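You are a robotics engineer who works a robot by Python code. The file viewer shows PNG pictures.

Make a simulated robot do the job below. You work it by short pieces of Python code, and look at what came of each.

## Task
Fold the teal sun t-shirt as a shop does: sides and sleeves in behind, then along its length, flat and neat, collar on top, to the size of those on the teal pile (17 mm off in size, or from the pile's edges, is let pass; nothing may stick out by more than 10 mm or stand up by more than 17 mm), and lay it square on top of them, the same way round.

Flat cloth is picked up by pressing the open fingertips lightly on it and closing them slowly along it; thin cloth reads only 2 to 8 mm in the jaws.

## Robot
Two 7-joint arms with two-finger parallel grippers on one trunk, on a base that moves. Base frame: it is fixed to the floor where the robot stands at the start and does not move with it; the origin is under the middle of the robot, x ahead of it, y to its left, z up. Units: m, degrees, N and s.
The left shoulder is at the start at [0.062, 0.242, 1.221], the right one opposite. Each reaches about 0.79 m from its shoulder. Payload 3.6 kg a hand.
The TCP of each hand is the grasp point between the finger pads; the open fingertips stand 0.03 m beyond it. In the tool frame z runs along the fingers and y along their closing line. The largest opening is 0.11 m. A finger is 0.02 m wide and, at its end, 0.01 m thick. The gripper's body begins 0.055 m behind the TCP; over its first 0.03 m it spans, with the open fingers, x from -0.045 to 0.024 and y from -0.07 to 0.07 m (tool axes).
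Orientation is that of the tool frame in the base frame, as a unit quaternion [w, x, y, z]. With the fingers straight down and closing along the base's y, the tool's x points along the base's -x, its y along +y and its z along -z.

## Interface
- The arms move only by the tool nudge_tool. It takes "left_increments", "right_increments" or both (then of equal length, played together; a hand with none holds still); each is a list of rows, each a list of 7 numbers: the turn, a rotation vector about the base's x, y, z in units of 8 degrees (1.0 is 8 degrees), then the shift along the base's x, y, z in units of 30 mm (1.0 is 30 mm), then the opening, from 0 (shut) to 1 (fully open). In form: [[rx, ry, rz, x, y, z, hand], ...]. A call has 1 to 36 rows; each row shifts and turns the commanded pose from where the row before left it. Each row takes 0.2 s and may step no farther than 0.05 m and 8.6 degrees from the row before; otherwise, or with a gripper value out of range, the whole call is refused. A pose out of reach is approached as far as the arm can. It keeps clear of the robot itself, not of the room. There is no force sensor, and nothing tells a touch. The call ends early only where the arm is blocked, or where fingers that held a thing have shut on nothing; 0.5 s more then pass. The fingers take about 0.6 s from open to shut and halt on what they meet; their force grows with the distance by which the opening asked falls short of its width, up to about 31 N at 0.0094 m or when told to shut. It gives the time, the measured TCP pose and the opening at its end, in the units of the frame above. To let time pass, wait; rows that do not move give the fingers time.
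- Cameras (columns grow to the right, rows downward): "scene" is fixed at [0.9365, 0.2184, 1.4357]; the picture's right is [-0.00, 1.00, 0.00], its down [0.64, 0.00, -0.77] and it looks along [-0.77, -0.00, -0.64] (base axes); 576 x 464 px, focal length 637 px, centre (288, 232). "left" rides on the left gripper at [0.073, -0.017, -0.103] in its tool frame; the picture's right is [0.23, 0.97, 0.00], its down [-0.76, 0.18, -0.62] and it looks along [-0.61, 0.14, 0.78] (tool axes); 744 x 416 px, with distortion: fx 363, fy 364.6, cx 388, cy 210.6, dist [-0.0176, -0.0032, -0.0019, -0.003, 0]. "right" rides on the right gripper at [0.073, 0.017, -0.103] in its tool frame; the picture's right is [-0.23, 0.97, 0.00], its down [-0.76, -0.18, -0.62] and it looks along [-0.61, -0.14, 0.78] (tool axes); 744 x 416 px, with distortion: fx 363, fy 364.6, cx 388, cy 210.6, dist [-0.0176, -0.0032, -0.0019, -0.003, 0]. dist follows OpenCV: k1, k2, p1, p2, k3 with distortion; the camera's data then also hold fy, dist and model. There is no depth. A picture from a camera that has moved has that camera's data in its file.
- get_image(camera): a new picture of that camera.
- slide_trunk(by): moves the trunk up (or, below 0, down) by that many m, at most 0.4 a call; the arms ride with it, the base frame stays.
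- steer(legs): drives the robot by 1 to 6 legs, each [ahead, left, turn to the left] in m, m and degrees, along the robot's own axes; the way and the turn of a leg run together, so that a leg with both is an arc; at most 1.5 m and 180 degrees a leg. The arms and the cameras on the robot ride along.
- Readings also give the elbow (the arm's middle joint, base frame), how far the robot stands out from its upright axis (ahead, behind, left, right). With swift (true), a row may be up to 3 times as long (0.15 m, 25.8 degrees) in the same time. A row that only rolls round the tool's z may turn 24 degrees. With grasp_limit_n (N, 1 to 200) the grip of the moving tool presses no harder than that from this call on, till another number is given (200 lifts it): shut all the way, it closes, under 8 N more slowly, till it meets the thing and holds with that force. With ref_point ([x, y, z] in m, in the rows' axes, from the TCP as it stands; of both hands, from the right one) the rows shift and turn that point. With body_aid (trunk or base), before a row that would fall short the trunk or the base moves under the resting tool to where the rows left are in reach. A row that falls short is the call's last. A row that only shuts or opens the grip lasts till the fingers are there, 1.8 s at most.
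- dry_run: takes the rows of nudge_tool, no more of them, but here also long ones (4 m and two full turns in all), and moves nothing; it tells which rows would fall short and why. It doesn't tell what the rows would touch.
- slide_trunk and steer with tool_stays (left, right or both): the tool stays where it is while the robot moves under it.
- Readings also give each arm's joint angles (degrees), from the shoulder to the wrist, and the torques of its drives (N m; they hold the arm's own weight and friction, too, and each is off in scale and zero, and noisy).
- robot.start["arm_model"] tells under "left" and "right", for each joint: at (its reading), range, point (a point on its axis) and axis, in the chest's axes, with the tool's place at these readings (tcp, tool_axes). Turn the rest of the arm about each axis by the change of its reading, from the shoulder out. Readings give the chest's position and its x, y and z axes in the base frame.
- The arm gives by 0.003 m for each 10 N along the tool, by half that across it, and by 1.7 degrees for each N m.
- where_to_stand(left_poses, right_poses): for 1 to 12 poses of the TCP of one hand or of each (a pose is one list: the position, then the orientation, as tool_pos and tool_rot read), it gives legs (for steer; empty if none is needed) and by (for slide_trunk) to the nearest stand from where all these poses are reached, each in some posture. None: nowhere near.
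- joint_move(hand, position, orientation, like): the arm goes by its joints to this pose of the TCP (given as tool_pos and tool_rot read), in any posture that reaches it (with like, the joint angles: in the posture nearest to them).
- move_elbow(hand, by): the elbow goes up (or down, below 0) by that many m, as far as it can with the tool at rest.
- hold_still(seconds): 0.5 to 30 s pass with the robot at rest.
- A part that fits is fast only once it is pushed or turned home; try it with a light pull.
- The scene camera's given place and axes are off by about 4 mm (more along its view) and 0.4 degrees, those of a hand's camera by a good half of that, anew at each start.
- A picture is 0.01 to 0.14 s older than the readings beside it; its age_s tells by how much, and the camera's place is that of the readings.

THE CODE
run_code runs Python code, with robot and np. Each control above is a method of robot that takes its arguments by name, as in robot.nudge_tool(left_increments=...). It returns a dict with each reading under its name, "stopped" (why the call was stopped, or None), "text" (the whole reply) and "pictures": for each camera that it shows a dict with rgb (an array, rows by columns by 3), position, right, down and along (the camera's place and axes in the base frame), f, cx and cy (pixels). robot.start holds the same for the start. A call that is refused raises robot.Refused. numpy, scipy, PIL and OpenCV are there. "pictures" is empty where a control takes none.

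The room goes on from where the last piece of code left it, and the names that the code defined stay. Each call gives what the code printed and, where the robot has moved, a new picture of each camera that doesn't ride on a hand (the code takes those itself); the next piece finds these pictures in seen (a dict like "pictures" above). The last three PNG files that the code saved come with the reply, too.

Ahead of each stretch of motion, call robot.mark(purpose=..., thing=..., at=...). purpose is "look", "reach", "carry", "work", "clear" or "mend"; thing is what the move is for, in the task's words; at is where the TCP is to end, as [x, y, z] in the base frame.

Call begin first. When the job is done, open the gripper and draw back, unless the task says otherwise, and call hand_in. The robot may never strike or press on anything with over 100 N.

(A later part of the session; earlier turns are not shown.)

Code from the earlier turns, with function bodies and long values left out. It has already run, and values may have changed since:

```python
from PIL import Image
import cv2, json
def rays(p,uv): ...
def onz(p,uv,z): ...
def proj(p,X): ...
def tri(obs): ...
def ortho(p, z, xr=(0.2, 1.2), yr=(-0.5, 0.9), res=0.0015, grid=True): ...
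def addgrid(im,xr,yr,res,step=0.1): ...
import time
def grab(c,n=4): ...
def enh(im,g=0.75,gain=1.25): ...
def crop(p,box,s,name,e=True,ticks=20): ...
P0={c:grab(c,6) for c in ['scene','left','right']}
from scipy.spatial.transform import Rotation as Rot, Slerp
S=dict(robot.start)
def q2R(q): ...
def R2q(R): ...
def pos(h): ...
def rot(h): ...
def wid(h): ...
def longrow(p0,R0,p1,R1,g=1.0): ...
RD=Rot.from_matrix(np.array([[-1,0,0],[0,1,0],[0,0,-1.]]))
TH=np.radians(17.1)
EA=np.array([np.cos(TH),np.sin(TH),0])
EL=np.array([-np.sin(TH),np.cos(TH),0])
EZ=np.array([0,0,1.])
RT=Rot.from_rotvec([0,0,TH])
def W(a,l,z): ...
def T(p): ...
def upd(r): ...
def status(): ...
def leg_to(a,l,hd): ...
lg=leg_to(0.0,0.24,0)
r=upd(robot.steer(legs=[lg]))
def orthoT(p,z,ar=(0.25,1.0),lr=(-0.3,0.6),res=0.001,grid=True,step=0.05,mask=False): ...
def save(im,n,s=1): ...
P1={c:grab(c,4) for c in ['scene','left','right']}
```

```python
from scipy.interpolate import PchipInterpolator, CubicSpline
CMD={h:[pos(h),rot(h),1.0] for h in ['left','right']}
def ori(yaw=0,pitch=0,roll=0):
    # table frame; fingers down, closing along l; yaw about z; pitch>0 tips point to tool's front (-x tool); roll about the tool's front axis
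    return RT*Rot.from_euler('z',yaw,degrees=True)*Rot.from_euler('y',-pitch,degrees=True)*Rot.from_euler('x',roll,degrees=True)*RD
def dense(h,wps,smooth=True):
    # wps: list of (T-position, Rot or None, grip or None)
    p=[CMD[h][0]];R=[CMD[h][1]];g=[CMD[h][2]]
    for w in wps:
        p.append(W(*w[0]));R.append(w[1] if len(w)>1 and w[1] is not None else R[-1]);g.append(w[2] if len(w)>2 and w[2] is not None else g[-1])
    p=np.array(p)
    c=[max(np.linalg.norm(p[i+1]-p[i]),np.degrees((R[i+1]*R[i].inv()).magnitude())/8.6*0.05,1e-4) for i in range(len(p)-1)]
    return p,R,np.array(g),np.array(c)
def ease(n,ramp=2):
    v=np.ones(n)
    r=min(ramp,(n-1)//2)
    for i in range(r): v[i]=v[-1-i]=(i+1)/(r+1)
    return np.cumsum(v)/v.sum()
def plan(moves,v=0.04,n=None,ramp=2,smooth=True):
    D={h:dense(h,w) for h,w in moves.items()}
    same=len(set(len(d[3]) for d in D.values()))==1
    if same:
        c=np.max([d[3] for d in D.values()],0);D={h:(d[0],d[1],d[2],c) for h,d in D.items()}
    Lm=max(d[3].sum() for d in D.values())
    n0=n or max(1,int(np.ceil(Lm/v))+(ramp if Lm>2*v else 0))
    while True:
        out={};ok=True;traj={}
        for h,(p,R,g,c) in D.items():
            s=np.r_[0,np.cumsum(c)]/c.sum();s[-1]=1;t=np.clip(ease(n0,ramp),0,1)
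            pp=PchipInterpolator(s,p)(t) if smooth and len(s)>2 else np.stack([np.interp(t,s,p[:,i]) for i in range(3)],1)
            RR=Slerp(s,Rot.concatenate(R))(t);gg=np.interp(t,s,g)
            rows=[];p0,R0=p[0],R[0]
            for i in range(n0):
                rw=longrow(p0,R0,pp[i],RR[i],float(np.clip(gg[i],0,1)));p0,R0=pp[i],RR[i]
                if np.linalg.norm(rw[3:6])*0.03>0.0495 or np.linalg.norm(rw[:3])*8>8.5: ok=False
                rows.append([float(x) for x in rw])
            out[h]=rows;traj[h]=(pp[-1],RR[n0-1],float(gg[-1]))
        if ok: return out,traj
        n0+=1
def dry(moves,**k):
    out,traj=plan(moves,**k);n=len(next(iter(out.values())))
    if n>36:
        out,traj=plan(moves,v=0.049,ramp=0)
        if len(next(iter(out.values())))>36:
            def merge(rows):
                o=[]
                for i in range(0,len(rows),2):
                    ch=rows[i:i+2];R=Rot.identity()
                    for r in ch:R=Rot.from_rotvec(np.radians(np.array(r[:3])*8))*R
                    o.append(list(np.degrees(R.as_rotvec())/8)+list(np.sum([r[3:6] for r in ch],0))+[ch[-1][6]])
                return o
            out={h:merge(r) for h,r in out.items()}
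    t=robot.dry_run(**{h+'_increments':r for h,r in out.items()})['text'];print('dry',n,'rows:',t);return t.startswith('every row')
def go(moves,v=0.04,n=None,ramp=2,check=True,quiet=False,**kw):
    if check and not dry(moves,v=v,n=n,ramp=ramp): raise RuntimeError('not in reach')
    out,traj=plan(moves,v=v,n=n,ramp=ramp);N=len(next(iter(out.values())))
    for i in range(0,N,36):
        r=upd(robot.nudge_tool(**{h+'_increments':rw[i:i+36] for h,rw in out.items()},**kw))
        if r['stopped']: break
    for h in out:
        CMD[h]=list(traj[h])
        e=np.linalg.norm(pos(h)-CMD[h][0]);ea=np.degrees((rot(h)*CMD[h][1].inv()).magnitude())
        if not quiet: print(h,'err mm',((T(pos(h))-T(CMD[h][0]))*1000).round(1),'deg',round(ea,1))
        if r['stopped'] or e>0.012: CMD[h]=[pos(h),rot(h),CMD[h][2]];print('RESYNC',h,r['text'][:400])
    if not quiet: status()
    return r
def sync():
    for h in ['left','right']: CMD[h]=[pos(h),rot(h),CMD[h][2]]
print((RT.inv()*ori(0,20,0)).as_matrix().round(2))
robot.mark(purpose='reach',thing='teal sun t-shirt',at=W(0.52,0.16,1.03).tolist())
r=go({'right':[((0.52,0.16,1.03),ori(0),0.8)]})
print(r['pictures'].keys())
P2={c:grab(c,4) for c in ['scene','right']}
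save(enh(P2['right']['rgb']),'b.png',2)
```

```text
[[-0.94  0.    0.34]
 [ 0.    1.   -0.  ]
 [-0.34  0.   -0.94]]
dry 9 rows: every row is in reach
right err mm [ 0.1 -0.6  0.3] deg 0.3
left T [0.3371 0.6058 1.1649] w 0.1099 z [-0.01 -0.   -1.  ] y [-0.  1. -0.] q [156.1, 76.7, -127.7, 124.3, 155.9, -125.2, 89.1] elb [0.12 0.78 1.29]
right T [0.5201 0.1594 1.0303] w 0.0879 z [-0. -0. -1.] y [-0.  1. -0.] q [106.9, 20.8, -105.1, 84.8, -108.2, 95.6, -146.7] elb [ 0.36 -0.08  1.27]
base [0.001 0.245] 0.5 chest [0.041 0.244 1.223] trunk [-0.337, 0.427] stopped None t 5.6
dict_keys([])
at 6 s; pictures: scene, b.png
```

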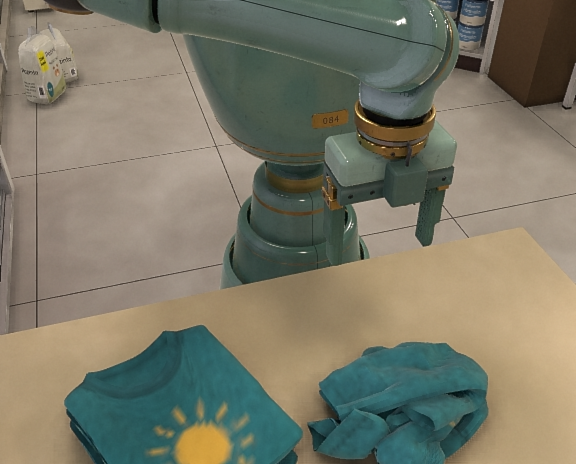

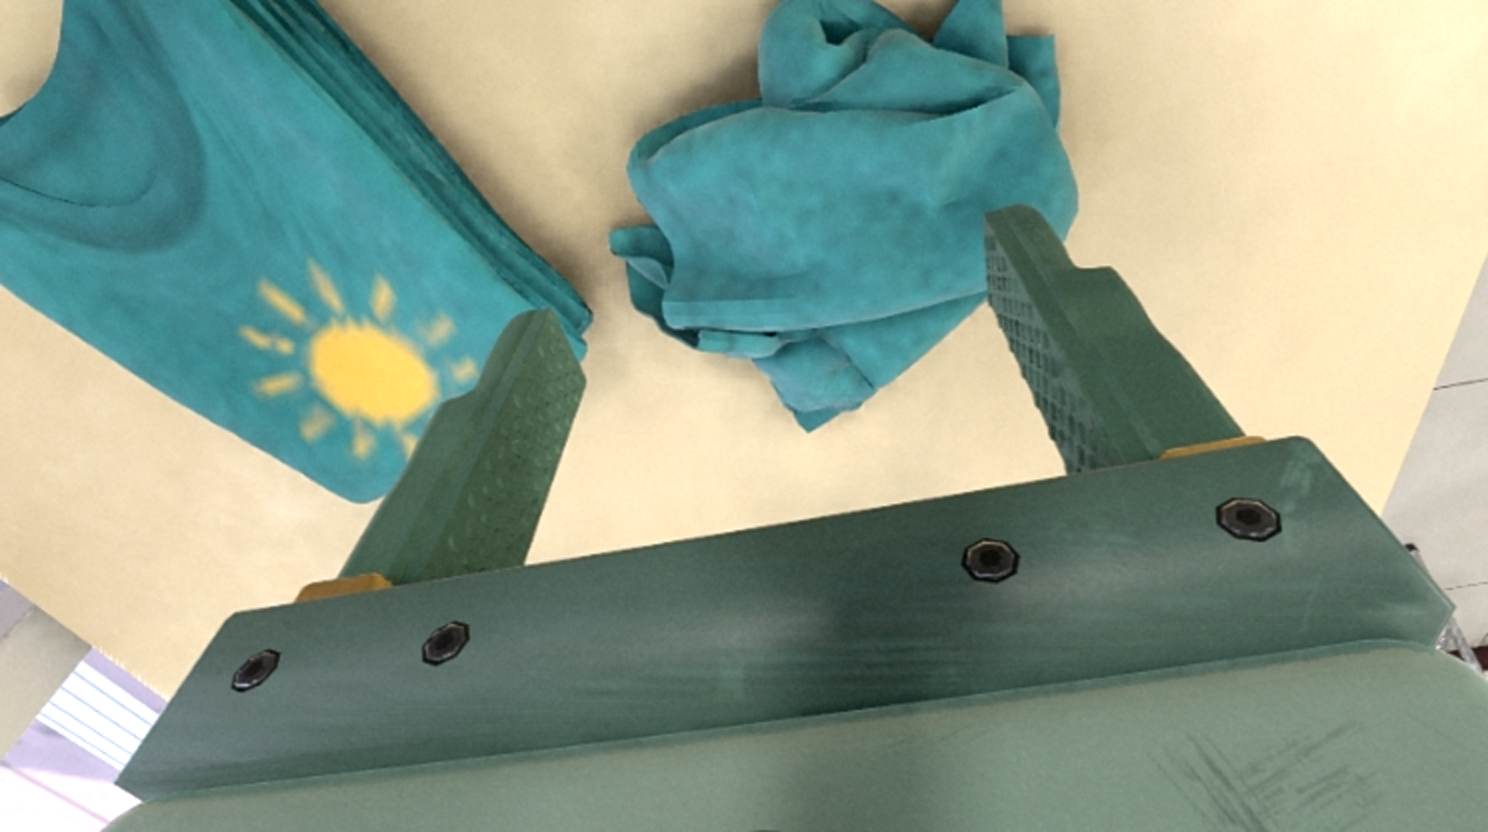

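```python
crop(P2['right'],(295,0,550,225),5,'a.png')
save(orthoT(P2['right'],0.85,(0.38,0.75),(-0.28,0.35),0.0005),'b.png')
save(orthoT(P2['scene'],0.85,(0.38,0.75),(-0.28,0.35),0.0005),'c.png')
for o in [[(P2['scene'],(336,405)),(P2['right'],(332,151))],[(P2['scene'],(319,382)),(P2['right'],(315,85))],[(P2['scene'],(307,422)),(P2['right'],(306,118))],[(P2['scene'],(354,408)),(P2['right'],(351,167))]]:
    X,e=tri(o);print(T(X).round(3),e)
```

```text
[0.587 0.098 0.857] [array([-2.3, -0.4]), array([2.8, 0.6])]
[0.537 0.096 0.834] [array([-2. , -0.5]), array([2.8, 0.7])]
[0.57  0.072 0.813] [array([-1.9, -0.5]), array([2.3, 0.5])]
[0.601 0.111 0.865] [array([-2.8, -0.3]), array([3.3, 0.7])]
at 6 s; pictures: a.png, b.png, c.png
```

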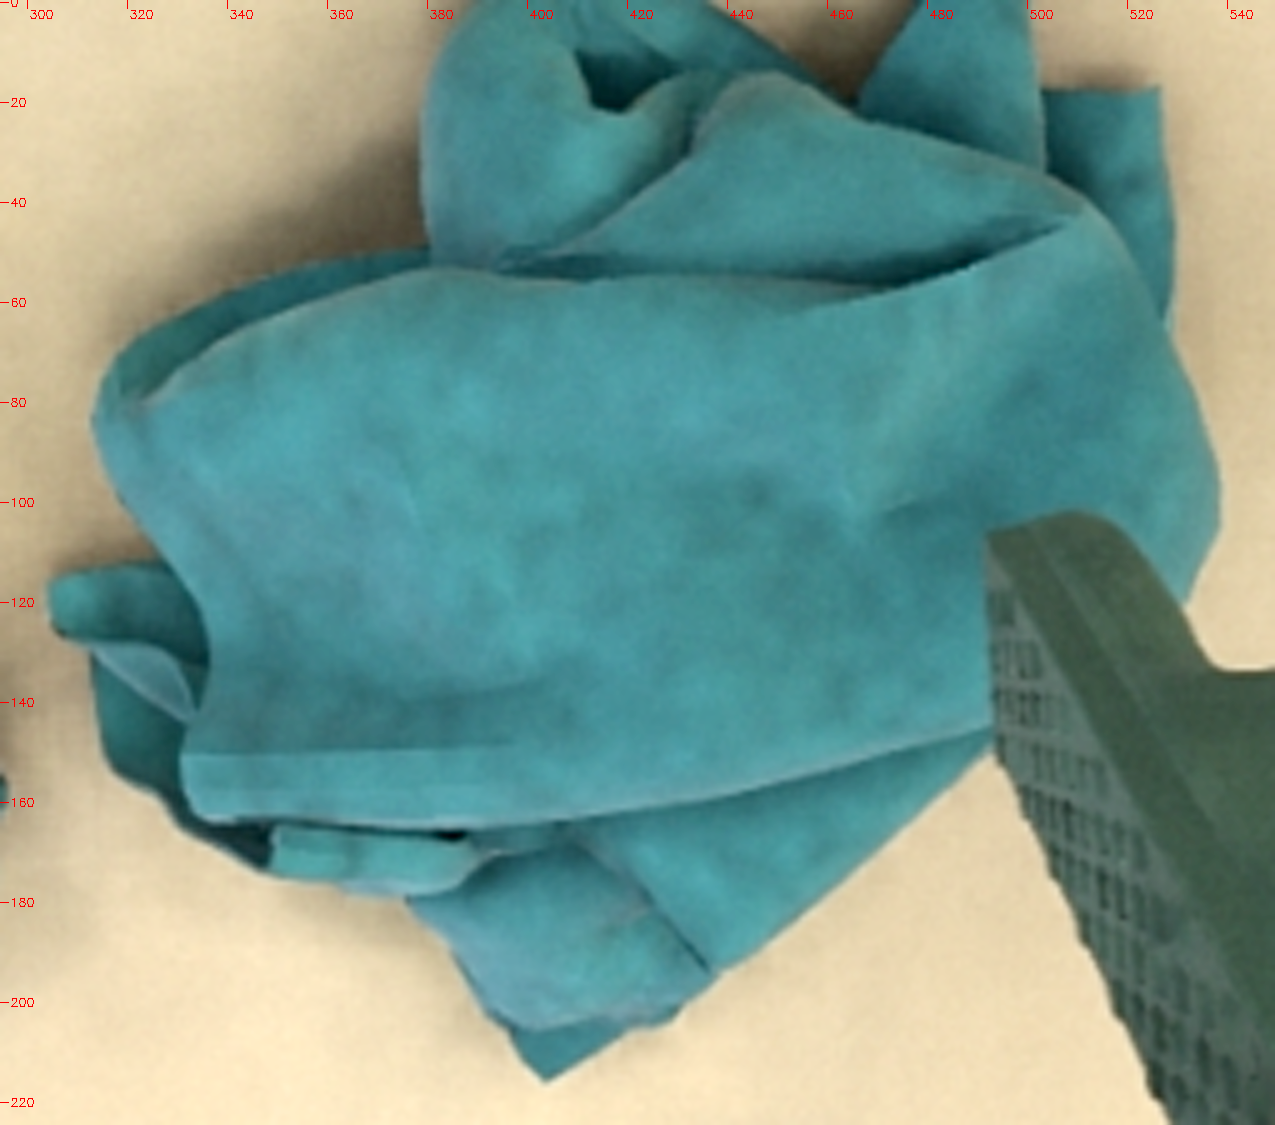

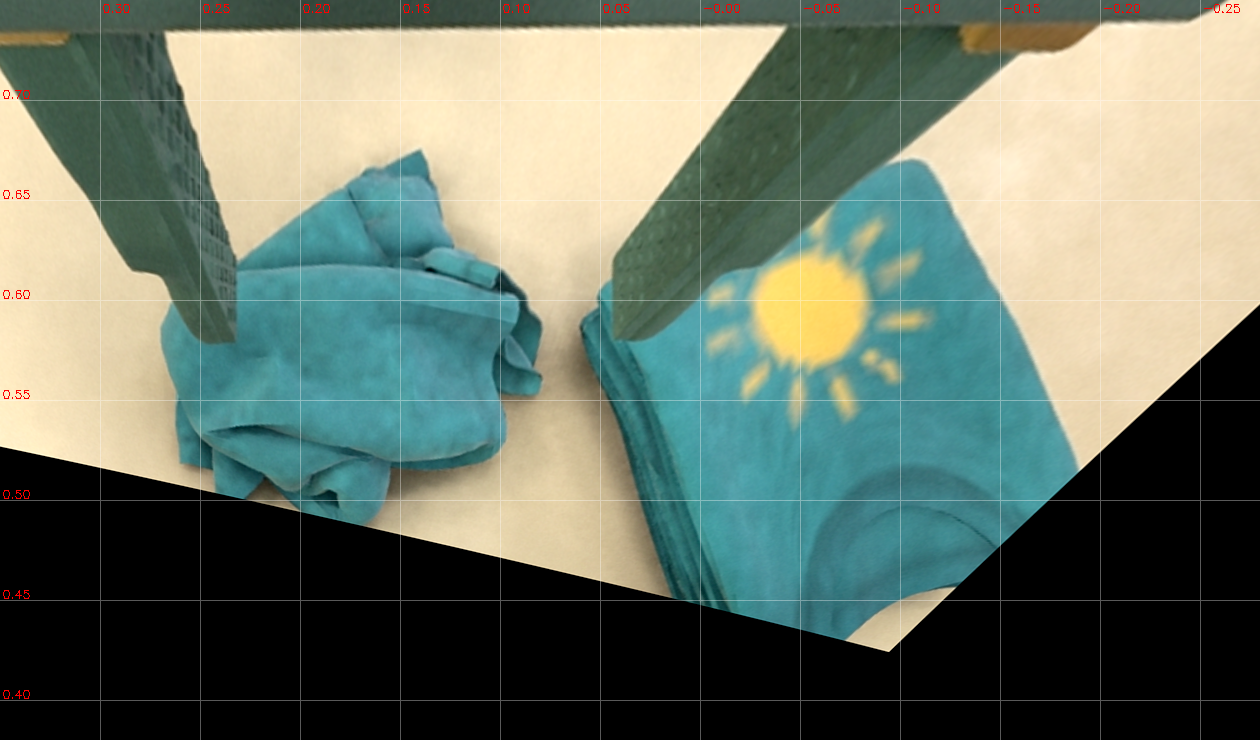

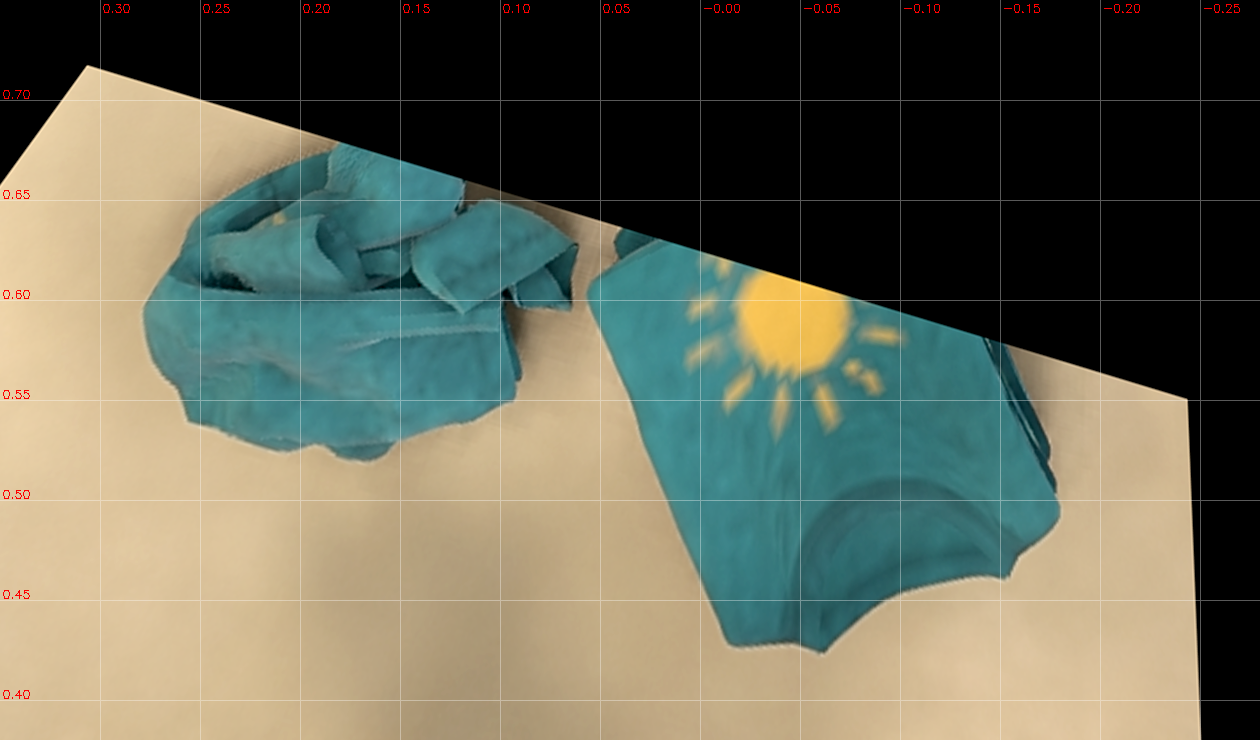

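```python
def grip(gs,n=1,**kw):
    # gs: {hand: opening}
    rows={h+'_increments':[[0,0,0,0,0,0,float(CMD[h][2]+(g-CMD[h][2])*(i+1)/n)] for i in range(n)] for h,g in gs.items()}
    r=upd(robot.nudge_tool(**rows,**kw))
    for h,g in gs.items(): CMD[h][2]=g
    print('grip',{h:wid(h) for h in gs},r['stopped']);return r
robot.mark(purpose='reach',thing='teal sun t-shirt',at=W(0.552,0.110,0.848).tolist())
r=go({'right':[((0.55,0.113,0.92),ori(0),0.55),((0.552,0.110,0.848),ori(0),0.55)]})
Pa=grab('right',2)
grip({'right':0.0},n=3)
Pb=grab('right',2)
save(enh(Pa['rgb']),'a.png',1.5);save(enh(Pb['rgb']),'b.png',1.5)
```

```text
dry 7 rows: every row is in reach
right err mm [ 0.1 -0.3  0.3] deg 0.3
left T [0.3372 0.6058 1.1649] w 0.1099 z [-0.01 -0.   -1.  ] y [-0.  1. -0.] q [156.2, 76.7, -127.7, 124.3, 155.9, -125.2, 89.1] elb [0.12 0.78 1.29]
right T [0.5521 0.1097 0.8483] w 0.0619 z [ 0.  0. -1.] y [0. 1. 0.] q [86.6, 19.6, -109.3, 67.4, -112.0, 77.1, -151.6] elb [ 0.36 -0.07  1.16]
base [0.001 0.245] 0.5 chest [0.041 0.245 1.223] trunk [-0.337, 0.427] stopped None t 7.4
grip {'right': 0.0039} None
at 11 s; pictures: scene, a.png, b.png
```

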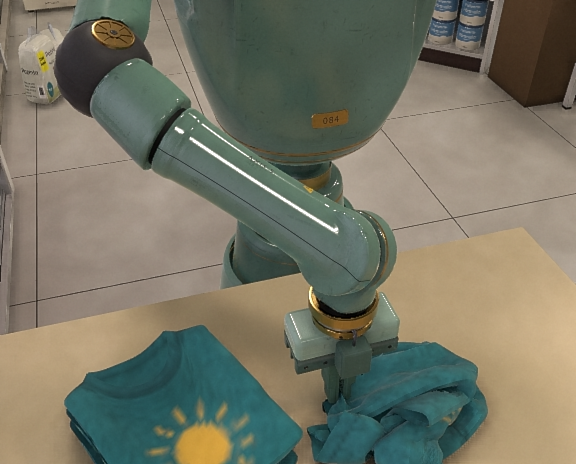

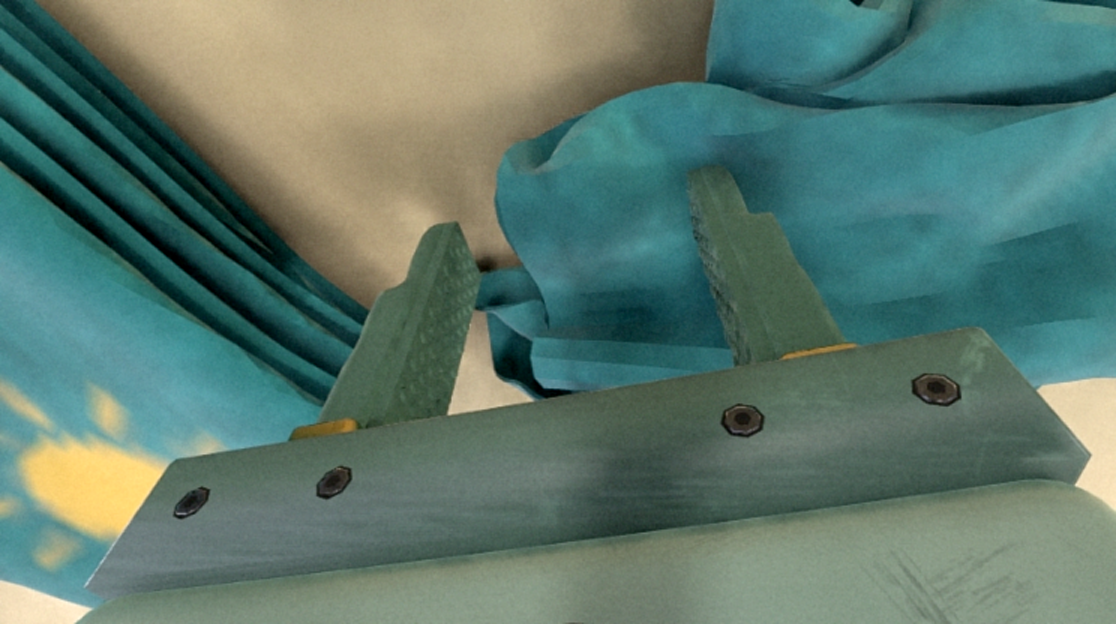

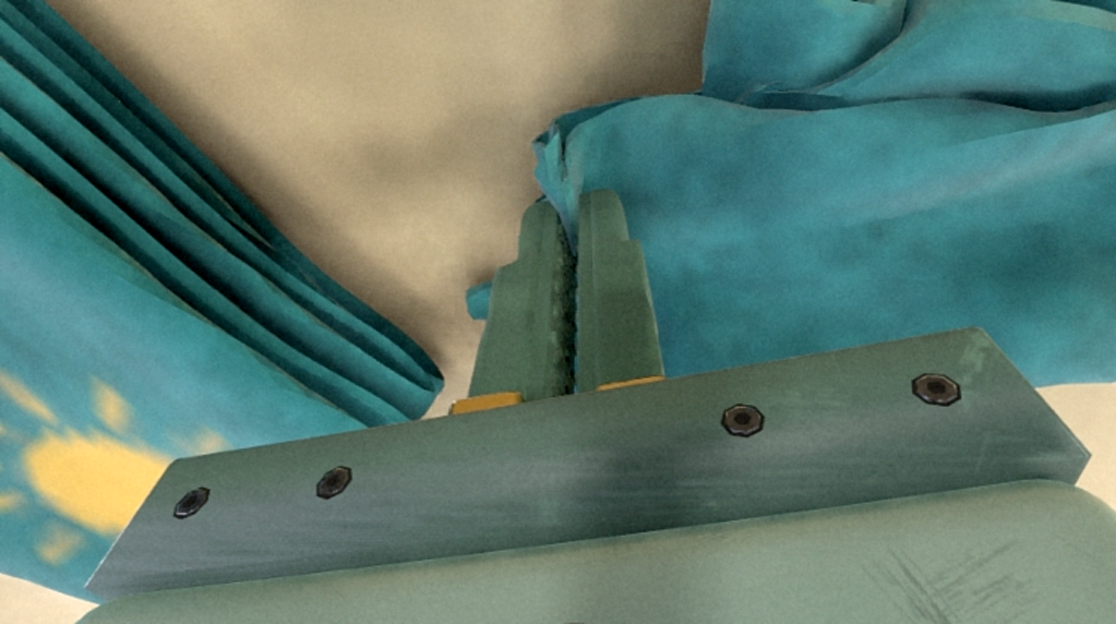

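```python
status()
print({h:(T(CMD[h][0]).round(3),CMD[h][2]) for h in CMD})
p=grab('right',1);print(T(p['position']))
for pit in [0,45,80]:
    dry({'right':[((0.55,0.16,1.0),ori(0)),((0.48,0.2,1.42),ori(30,pit))]})
save(enh(p['rgb']),'a.png',1)
```

```text
left T [0.3372 0.6059 1.1648] w 0.1099 z [-0.01 -0.   -1.  ] y [-0.  1. -0.] q [156.2, 76.7, -127.7, 124.3, 155.9, -125.2, 89.1] elb [0.12 0.78 1.29]
right T [0.5521 0.1094 0.8492] w 0.0039 z [-0. -0. -1.] y [ 0.  1. -0.] q [86.8, 19.3, -109.5, 67.1, -111.9, 77.6, -151.9] elb [ 0.36 -0.07  1.16]
base [0.001 0.245] 0.5 chest [0.041 0.245 1.223] trunk [-0.337, 0.427] stopped None t 10.2
{'left': (array([0.337, 0.607, 1.165]), 1.0), 'right': (array([0.552, 0.11 , 0.848]), 0.0)}
[0.47917003 0.12817073 0.9513    ]
dry 17 rows: right hand would fall short: row 11, 12, 13, 14, 15, 16, 17 (row 11: joint 7 at its end (1 is at the shoulder); short by 0.039 m and 3.0 degrees; the last pose is in reach with the trunk moved by 0.1 m; with body_aid the robot looks for a place from which the rows are in reach)
dry 17 rows: every row is in reach
dry 19 rows: every row is in reach
at 14 s; pictures: scene, a.png
```

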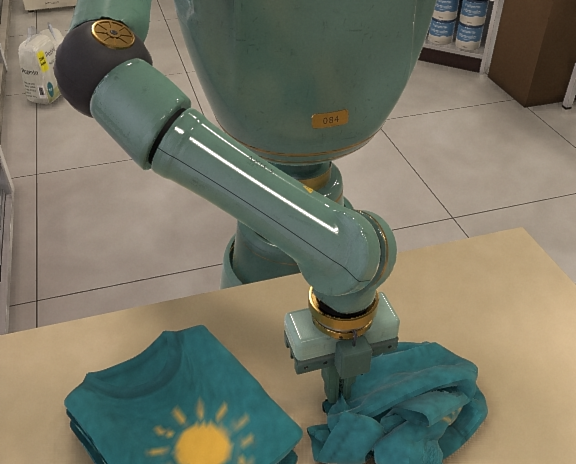

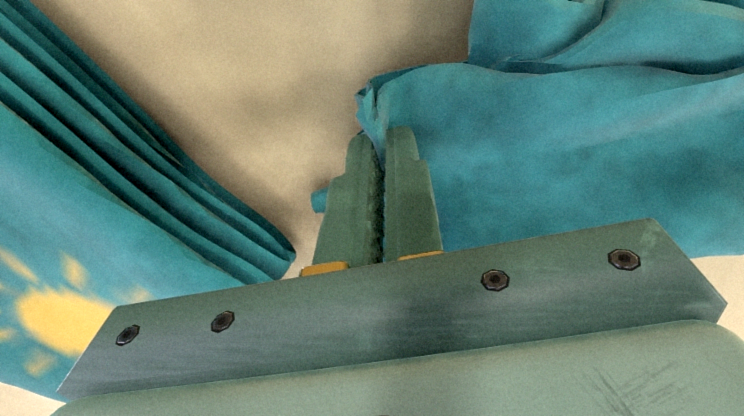

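```python
robot.mark(purpose='work',thing='teal sun t-shirt',at=W(0.48,0.2,1.42).tolist())
r=go({'right':[((0.55,0.16,1.0),ori(0)),((0.48,0.2,1.42),ori(20,55))]},v=0.045)
P3={c:grab(c,3) for c in ['scene','left','right']}
save(enh(P3['scene']['rgb']),'a.png',2);save(enh(P3['right']['rgb']),'b.png',1.5);save(enh(P3['left']['rgb']),'c.png',1.5)
```

```text
dry 16 rows: every row is in reach
right err mm [ 0.3 -0.4  1.6] deg 0.1
left T [0.3373 0.6059 1.1648] w 0.1099 z [-0.01 -0.   -1.  ] y [-0.  1. -0.] q [156.1, 76.7, -127.7, 124.3, 155.9, -125.2, 89.1] elb [0.12 0.78 1.29]
right T [0.4803 0.1996 1.4216] w 0.0039 z [ 0.77  0.28 -0.57] y [-0.34  0.94  0.  ] q [142.5, 28.0, -86.1, 98.8, -118.4, 91.2, -148.4] elb [ 0.26 -0.12  1.43]
base [0.001 0.245] 0.5 chest [0.041 0.245 1.223] trunk [-0.337, 0.427] stopped None t 17.3
at 19 s; pictures: scene, a.png, b.png, c.png
```

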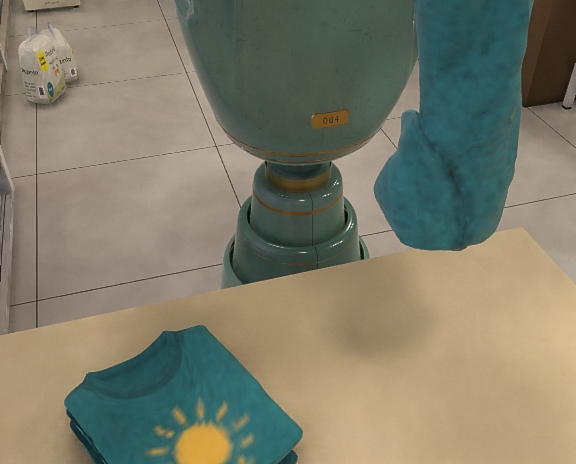

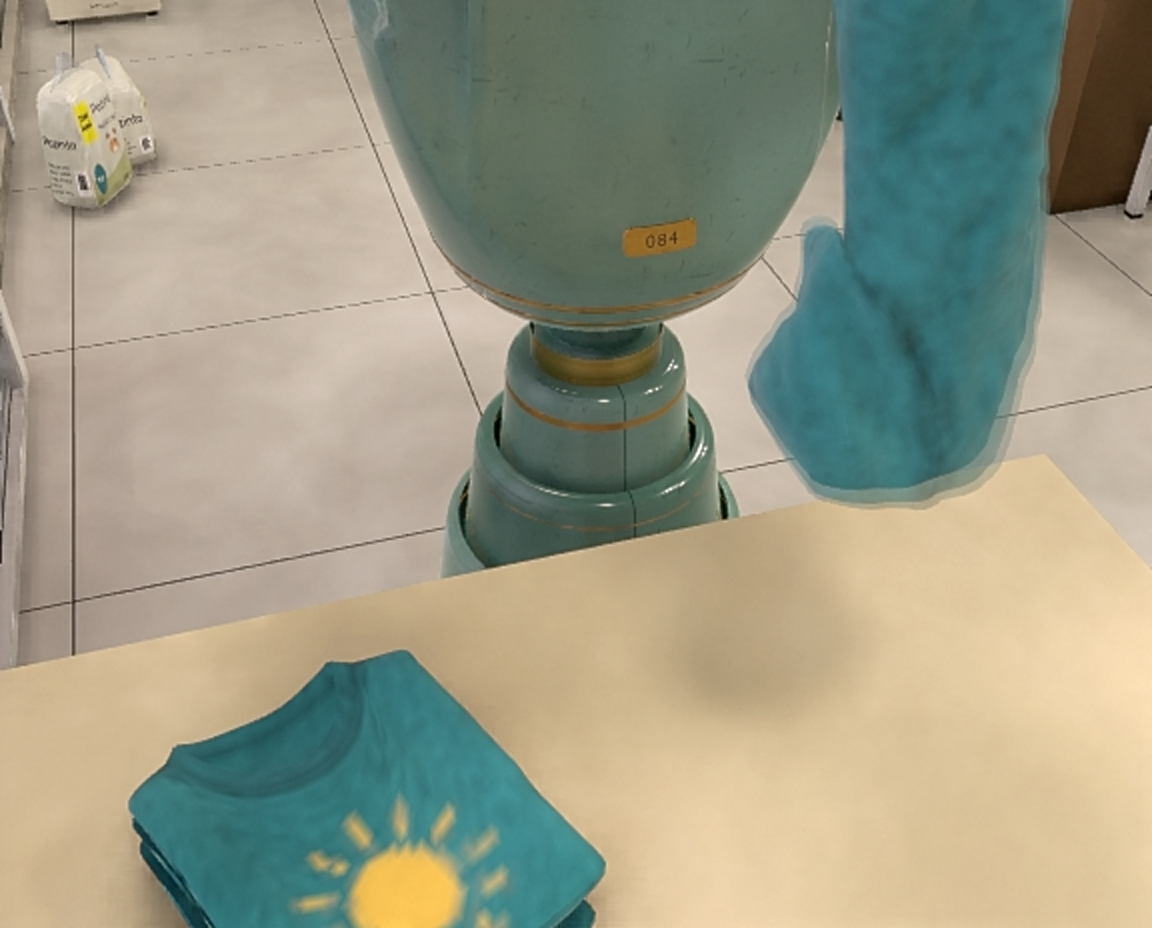

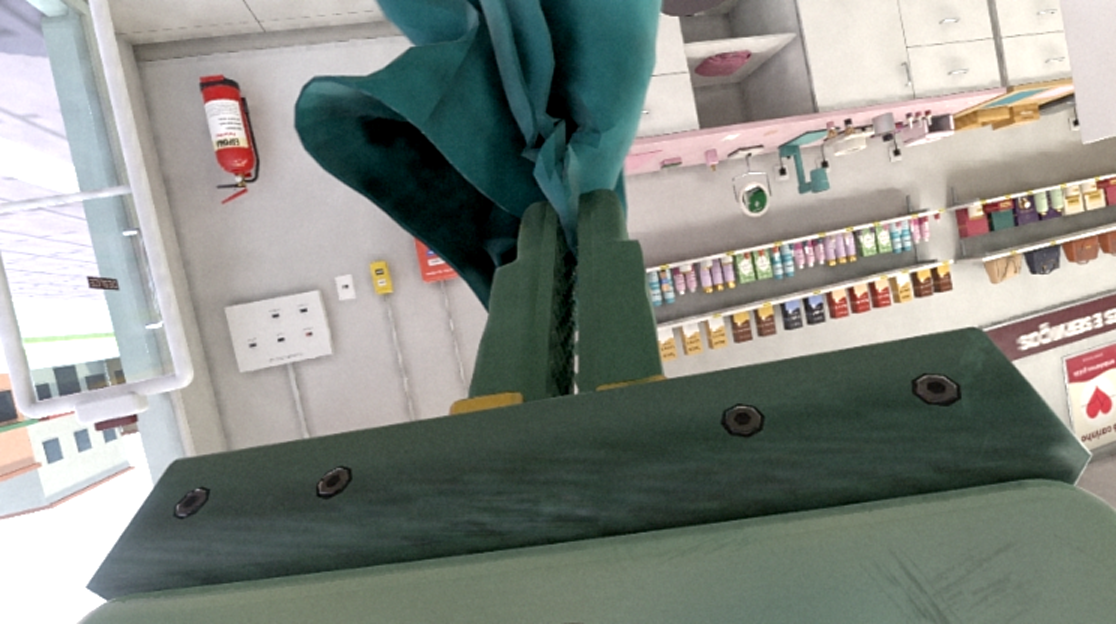

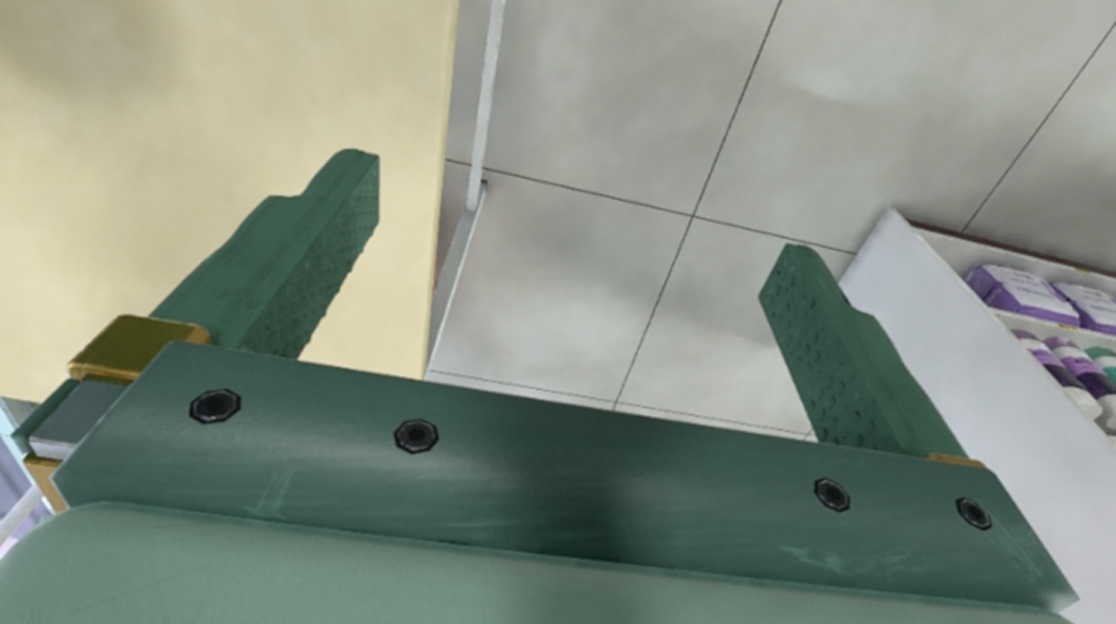

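```python
P3={c:grab(c,1) for c in ['scene','right']}
crop(P3['scene'],(350,0,576,270),4,'a.png')
save(enh(P3['right']['rgb'],0.6,1.3),'b.png',2)
for yaw,pit,p in [(-60,55,(0.40,0.55,1.2)),(-70,60,(0.42,0.6,1.25)),(-60,55,(0.42,0.42,1.05))]:
    dry({'left':[(p,ori(yaw,pit),1.0)]})
```

```text
dry 14 rows: every row is in reach
dry 16 rows: every row is in reach
dry 14 rows: every row is in reach
at 21 s; pictures: scene, a.png, b.png
```

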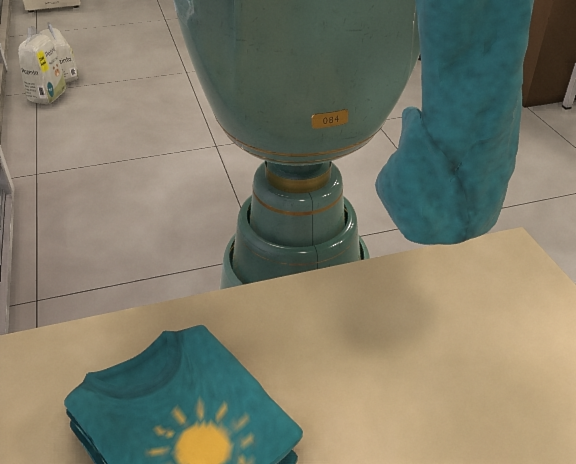

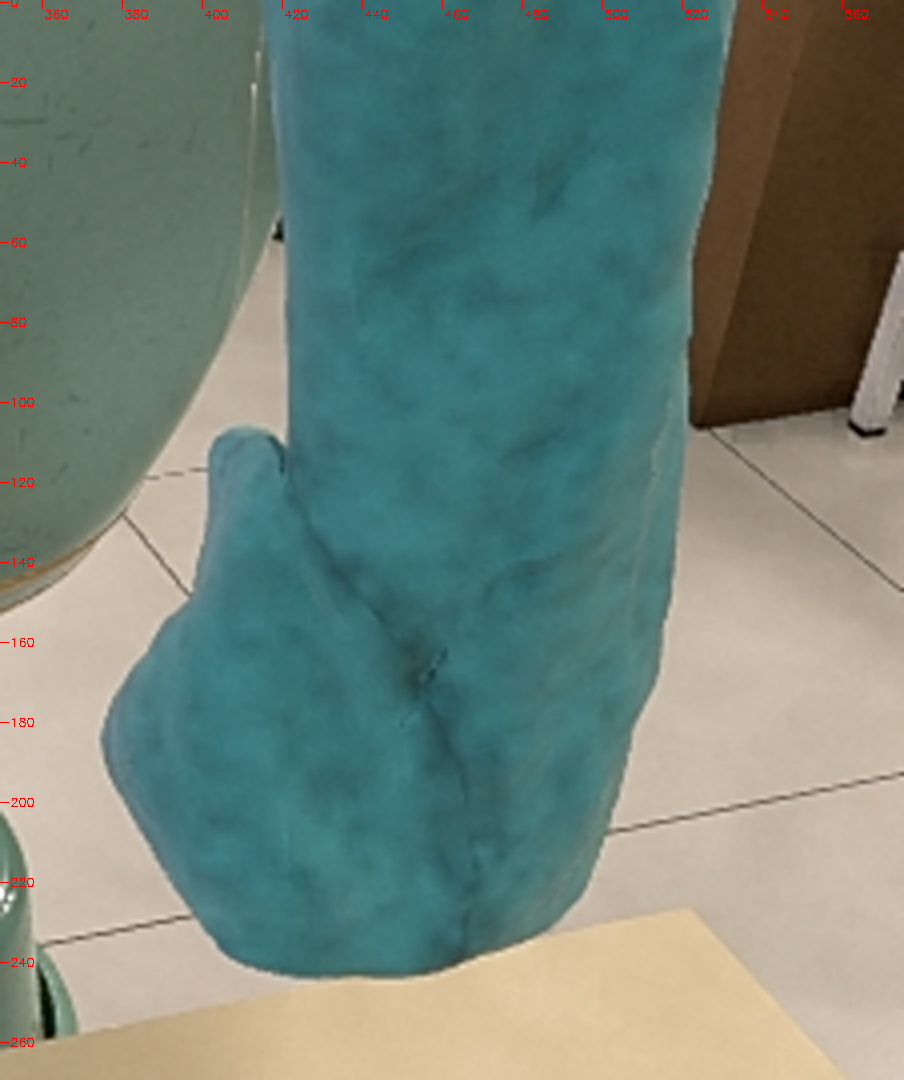

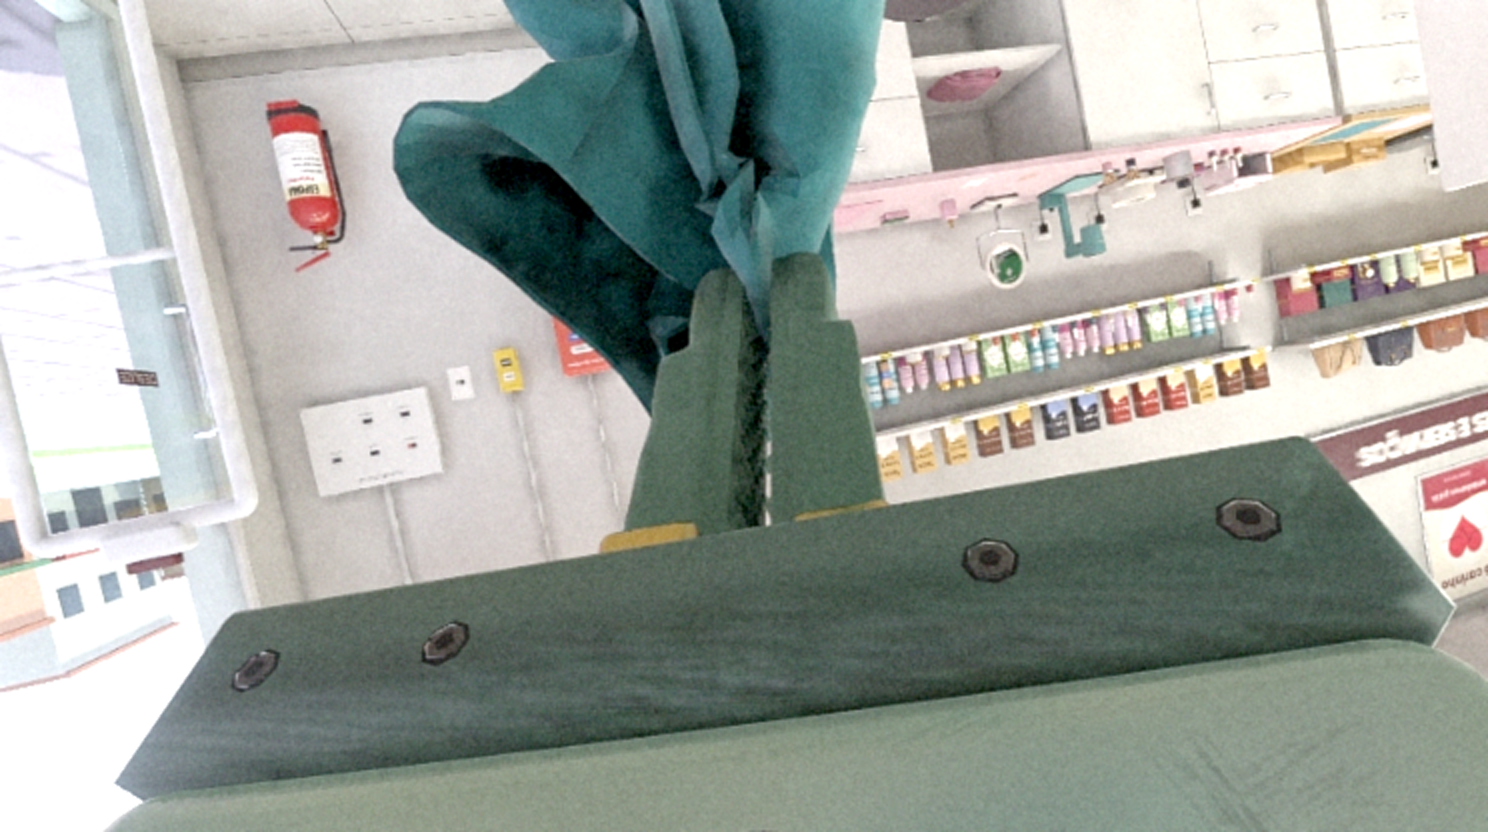

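```python
robot.mark(purpose='reach',thing='teal sun t-shirt',at=W(0.36,0.58,1.29).tolist())
r=go({'left':[((0.36,0.58,1.29),ori(-70,55),1.0)]},v=0.048,ramp=1)
P4={c:grab(c,1) for c in ['scene','left']}
def up(p): return np.ascontiguousarray(enh(p['rgb'])[::-1,::-1])
save(up(P4['left']),'a.png',2)
```

```text
dry 12 rows: left hand would fall short: row 11, 12 (row 11: joint 5 at its end (1 is at the shoulder); short by 0.01 m and 6.0 degrees; another posture of the arm reaches the last pose; with body_aid the robot looks for a place from which the rows are in reach)
Traceback (most recent call last):
  File "code13", line 3, in <module>
    r=go({'left':[((0.36,0.58,1.29),ori(-70,55),1.0)]},v=0.048,ramp=1)
  File "code7", line 56, in go
    if check and not dry(moves,v=v,n=n,ramp=ramp): raise RuntimeError('not in reach')
                                                   ^^^^^^^^^^^^^^^^^^^^^^^^^^^^^^^^^^
RuntimeError: not in reach
at 21 s; pictures: scene
```

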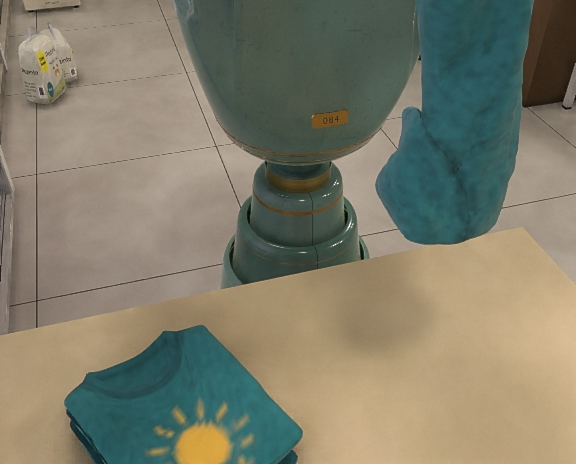

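```python
from scipy.optimize import least_squares
AM=robot.start['arm_model']
def rodr(ax,th):
    K=np.array([[0,-ax[2],ax[1]],[ax[2],0,-ax[0]],[-ax[1],ax[0],0]]);return np.eye(3)+np.sin(th)*K+(1-np.cos(th))*K@K
def chest(): return np.array(S['chest position']),np.array(S['chest axes']).T
def fk(h,q,ch=None):
    m=AM[h];R=np.eye(3);t=np.zeros(3);pts=[]
    for i in range(7):
        ax=np.array(m['axis'][i]);ax=ax/np.linalg.norm(ax);p=np.array(m['point'][i]);pts.append(R@p+t)
        Ri=rodr(ax,np.radians(q[i]-m['at'][i]));t=R@(p-Ri@p)+t;R=R@Ri
    cp,cR=ch or chest()
    return cp+cR@(R@np.array(m['tcp'])+t),cR@R@np.array(m['tool_axes']).T,np.array([cp+cR@x for x in pts])
for h in ['left','right']:
    p,R,pts=fk(h,S[h+'_joint angles']);print(h,(p-pos(h)).round(4),np.degrees((Rot.from_matrix(R)*rot(h).inv()).magnitude()))
def ik(h,p,R,q0,ch=None,wreg=0.00015):
    rg=np.array(AM[h]['range']);Rm=R.as_matrix();q0=np.clip(np.array(q0,float),rg[:,0]+1.1,rg[:,1]-1.1)
    def f(q):
        a,b,_=fk(h,q,ch);return np.r_[(a-p)*3,Rot.from_matrix(b@Rm.T).as_rotvec(),wreg*(q-q0)]
    s=least_squares(f,q0,bounds=(rg[:,0]+1,rg[:,1]-1),max_nfev=60)
    e=f(s.x);return s.x,np.linalg.norm(e[:3])/3,np.degrees(np.linalg.norm(e[3:6]))
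def postures(h,pT,R,n=25,ch=None):
    rg=np.array(AM[h]['range']);out=[];rs=np.random.RandomState(0)
    for i in range(n):
        q,e,ea=ik(h,W(*pT),R,rs.uniform(rg[:,0],rg[:,1]),ch,1e-6)
        if e<0.002 and ea<1: out.append((np.min(np.minimum(q-rg[:,0],rg[:,1]-q)),q.round(0),T(fk(h,q,ch)[2][3]).round(2)))
    for o in sorted(out,key=lambda o:-o[0]): print(round(o[0]),o[1],o[2])
print('left down');postures('left',(0.5,0.38,0.83),ori(0))
print('right down');postures('right',(0.5,0.11,0.83),ori(0))
print('left look');postures('left',(0.36,0.58,1.29),ori(-70,55))
```

```text
left [-0.0005  0.      0.0004] 0.10013531866594567
right [-0.0009 -0.0003  0.0006] 0.07321939745828669
left down
46 [  59.   23.  -69.   80.   90. -106.   84.] [0.3  0.59 1.05]
31 [  40.    8.  -32.   80.   72. -132.   79.] [0.25 0.51 0.97]
30 [  83.   24. -107.   80. -122.   78. -142.] [0.34 0.59 1.14]
26 [  37.    3.  -25.   80.   66. -136.   75.] [0.24 0.49 0.96]
24 [  93.   20. -123.   80. -105.   65. -137.] [0.36 0.57 1.18]
20 [  70.   25.  -86.   80. -141.   94. -152.] [0.32 0.6  1.09]
20 [  35.   -3.  -16.   80.   57. -138.   70.] [0.23 0.46 0.96]
18 [ 37.   3. -25.  80. 145. 135. 154.] [0.24 0.49 0.97]
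17 [  34.   -6.  -14.   80.   54. -138.   67.] [0.23 0.45 0.96]
10 [ 100.   14. -137.   80.  -90.   53. -135.] [0.37 0.54 1.22]
8 [ 33. -15.  -2.  80. 116. 136. 133.] [0.22 0.41 0.96]
3 [  33.  -20.    5.   80.   28. -133.   47.] [0.21 0.38 0.97]
2 [ 33. -21.   6.  80. 109. 132. 129.] [0.21 0.38 0.97]
1 [ 33. -22.   7.  80. 108. 132. 128.] [0.21 0.37 0.97]
1 [  33.  -22.    7.   80.   25. -132.   45.] [0.21 0.37 0.97]
right down
49 [  62.   26.  -74.   81.   91. -102.   85.] [ 0.31 -0.1   1.06]
31 [  84.   25. -109.   82. -120.   76. -141.] [ 0.35 -0.1   1.15]
31 [  38.    8.  -30.   81.   72. -133.   79.] [ 0.25 -0.02  0.97]
27 [  36.    4.  -24.   81.   67. -136.   76.] [ 0.24 -0.    0.96]
23 [  93.   21. -124.   82. -105.   64. -136.] [ 0.36 -0.08  1.19]
21 [  70.   27.  -87.   82. -140.   93. -151.] [ 0.33 -0.11  1.09]
19 [  33.   -4.  -14.   81.   56. -139.   69.] [0.23 0.03 0.96]
18 [  33.   -5.  -13.   81.   55. -139.   68.] [0.23 0.04 0.96]
17 [ 37.   4. -25.  82. 146. 136. 155.] [ 0.24 -0.01  0.96]
7 [ 101.   14. -140.   82.  -87.   50. -134.] [ 0.37 -0.05  1.22]
7 [ 32. -16.   0.  82. 114. 137. 131.] [0.22 0.09 0.96]
4 [  32.  -19.    4.   81.   31. -135.   50.] [0.22 0.1  0.97]
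1 [  33.  -22.    8.   81.   24. -132.   45.] [0.21 0.12 0.97]
1 [ 33. -22.   8.  82. 107. 132. 128.] [0.21 0.12 0.97]
1 [ 33. -22.   8.  82. 107. 132. 128.] [0.21 0.12 0.97]
left look
33 [ 53.  92. -12. 111. -67.  95. 113.] [0.07 0.8  1.24]
28 [ 31. 119. -12. 111. -33.  79.  91.] [0.02 0.76 1.37]
19 [ 27. 128. -16. 111. -23.  77.  81.] [0.02 0.74 1.4 ]
9 [  26.  131.  -17.  111. -155.  -77.  -60.] [0.02 0.73 1.42]
9 [ 156.  -10.  113.  111.  -49. -155.  -80.] [0.23 0.46 1.48]
8 [162.  -7. 120. 111.   7. 140. -17.] [0.2  0.47 1.5 ]
5 [154. -11. 112. 111.  -5. 159. -37.] [0.23 0.46 1.48]
4 [ 154.  -11.  112.  111.  -44. -160.  -76.] [0.24 0.46 1.48]
3 [154. -11. 112. 111.  -6. 161. -38.] [0.24 0.46 1.48]
1 [  29.  124.  -14.  111. -163.  -78.  -51.] [0.02 0.75 1.39]
at 21 s; pictures: none, as the robot has not moved
```

```python
for cand in [((0.42,0.6,1.25),ori(-70,54),1.0),((0.42,0.6,1.25),ori(-70,60),1.0)]:
    if dry({'left':[cand]},v=0.048,ramp=1): break
robot.mark(purpose='reach',thing='teal sun t-shirt',at=W(*cand[0]).tolist())
r=go({'left':[cand]},v=0.048,ramp=1)
P4={c:grab(c,1) for c in ['scene','left']}
def up(p): return np.ascontiguousarray(enh(p['rgb'])[::-1,::-1])
save(up(P4['left']),'a.png',2)
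```

```text
dry 12 rows: every row is in reach
dry 12 rows: every row is in reach
left err mm [ 0.  -0.6 -0.3] deg 0.1
left T [0.42   0.5994 1.2497] w 0.1099 z [ 0.28 -0.76 -0.59] y [ 0.94  0.34 -0.  ] q [84.5, 83.4, -50.2, 101.3, 163.9, -96.1, -16.2] elb [0.12 0.79 1.23]
right T [0.4795 0.1997 1.4215] w 0.0039 z [ 0.77  0.28 -0.57] y [-0.34  0.94  0.  ] q [142.5, 28.0, -86.2, 98.8, -118.3, 91.1, -148.3] elb [ 0.26 -0.12  1.43]
base [0.001 0.245] 0.5 chest [0.041 0.245 1.223] trunk [-0.337, 0.427] stopped None t 24.6
at 25 s; pictures: scene, a.png
```

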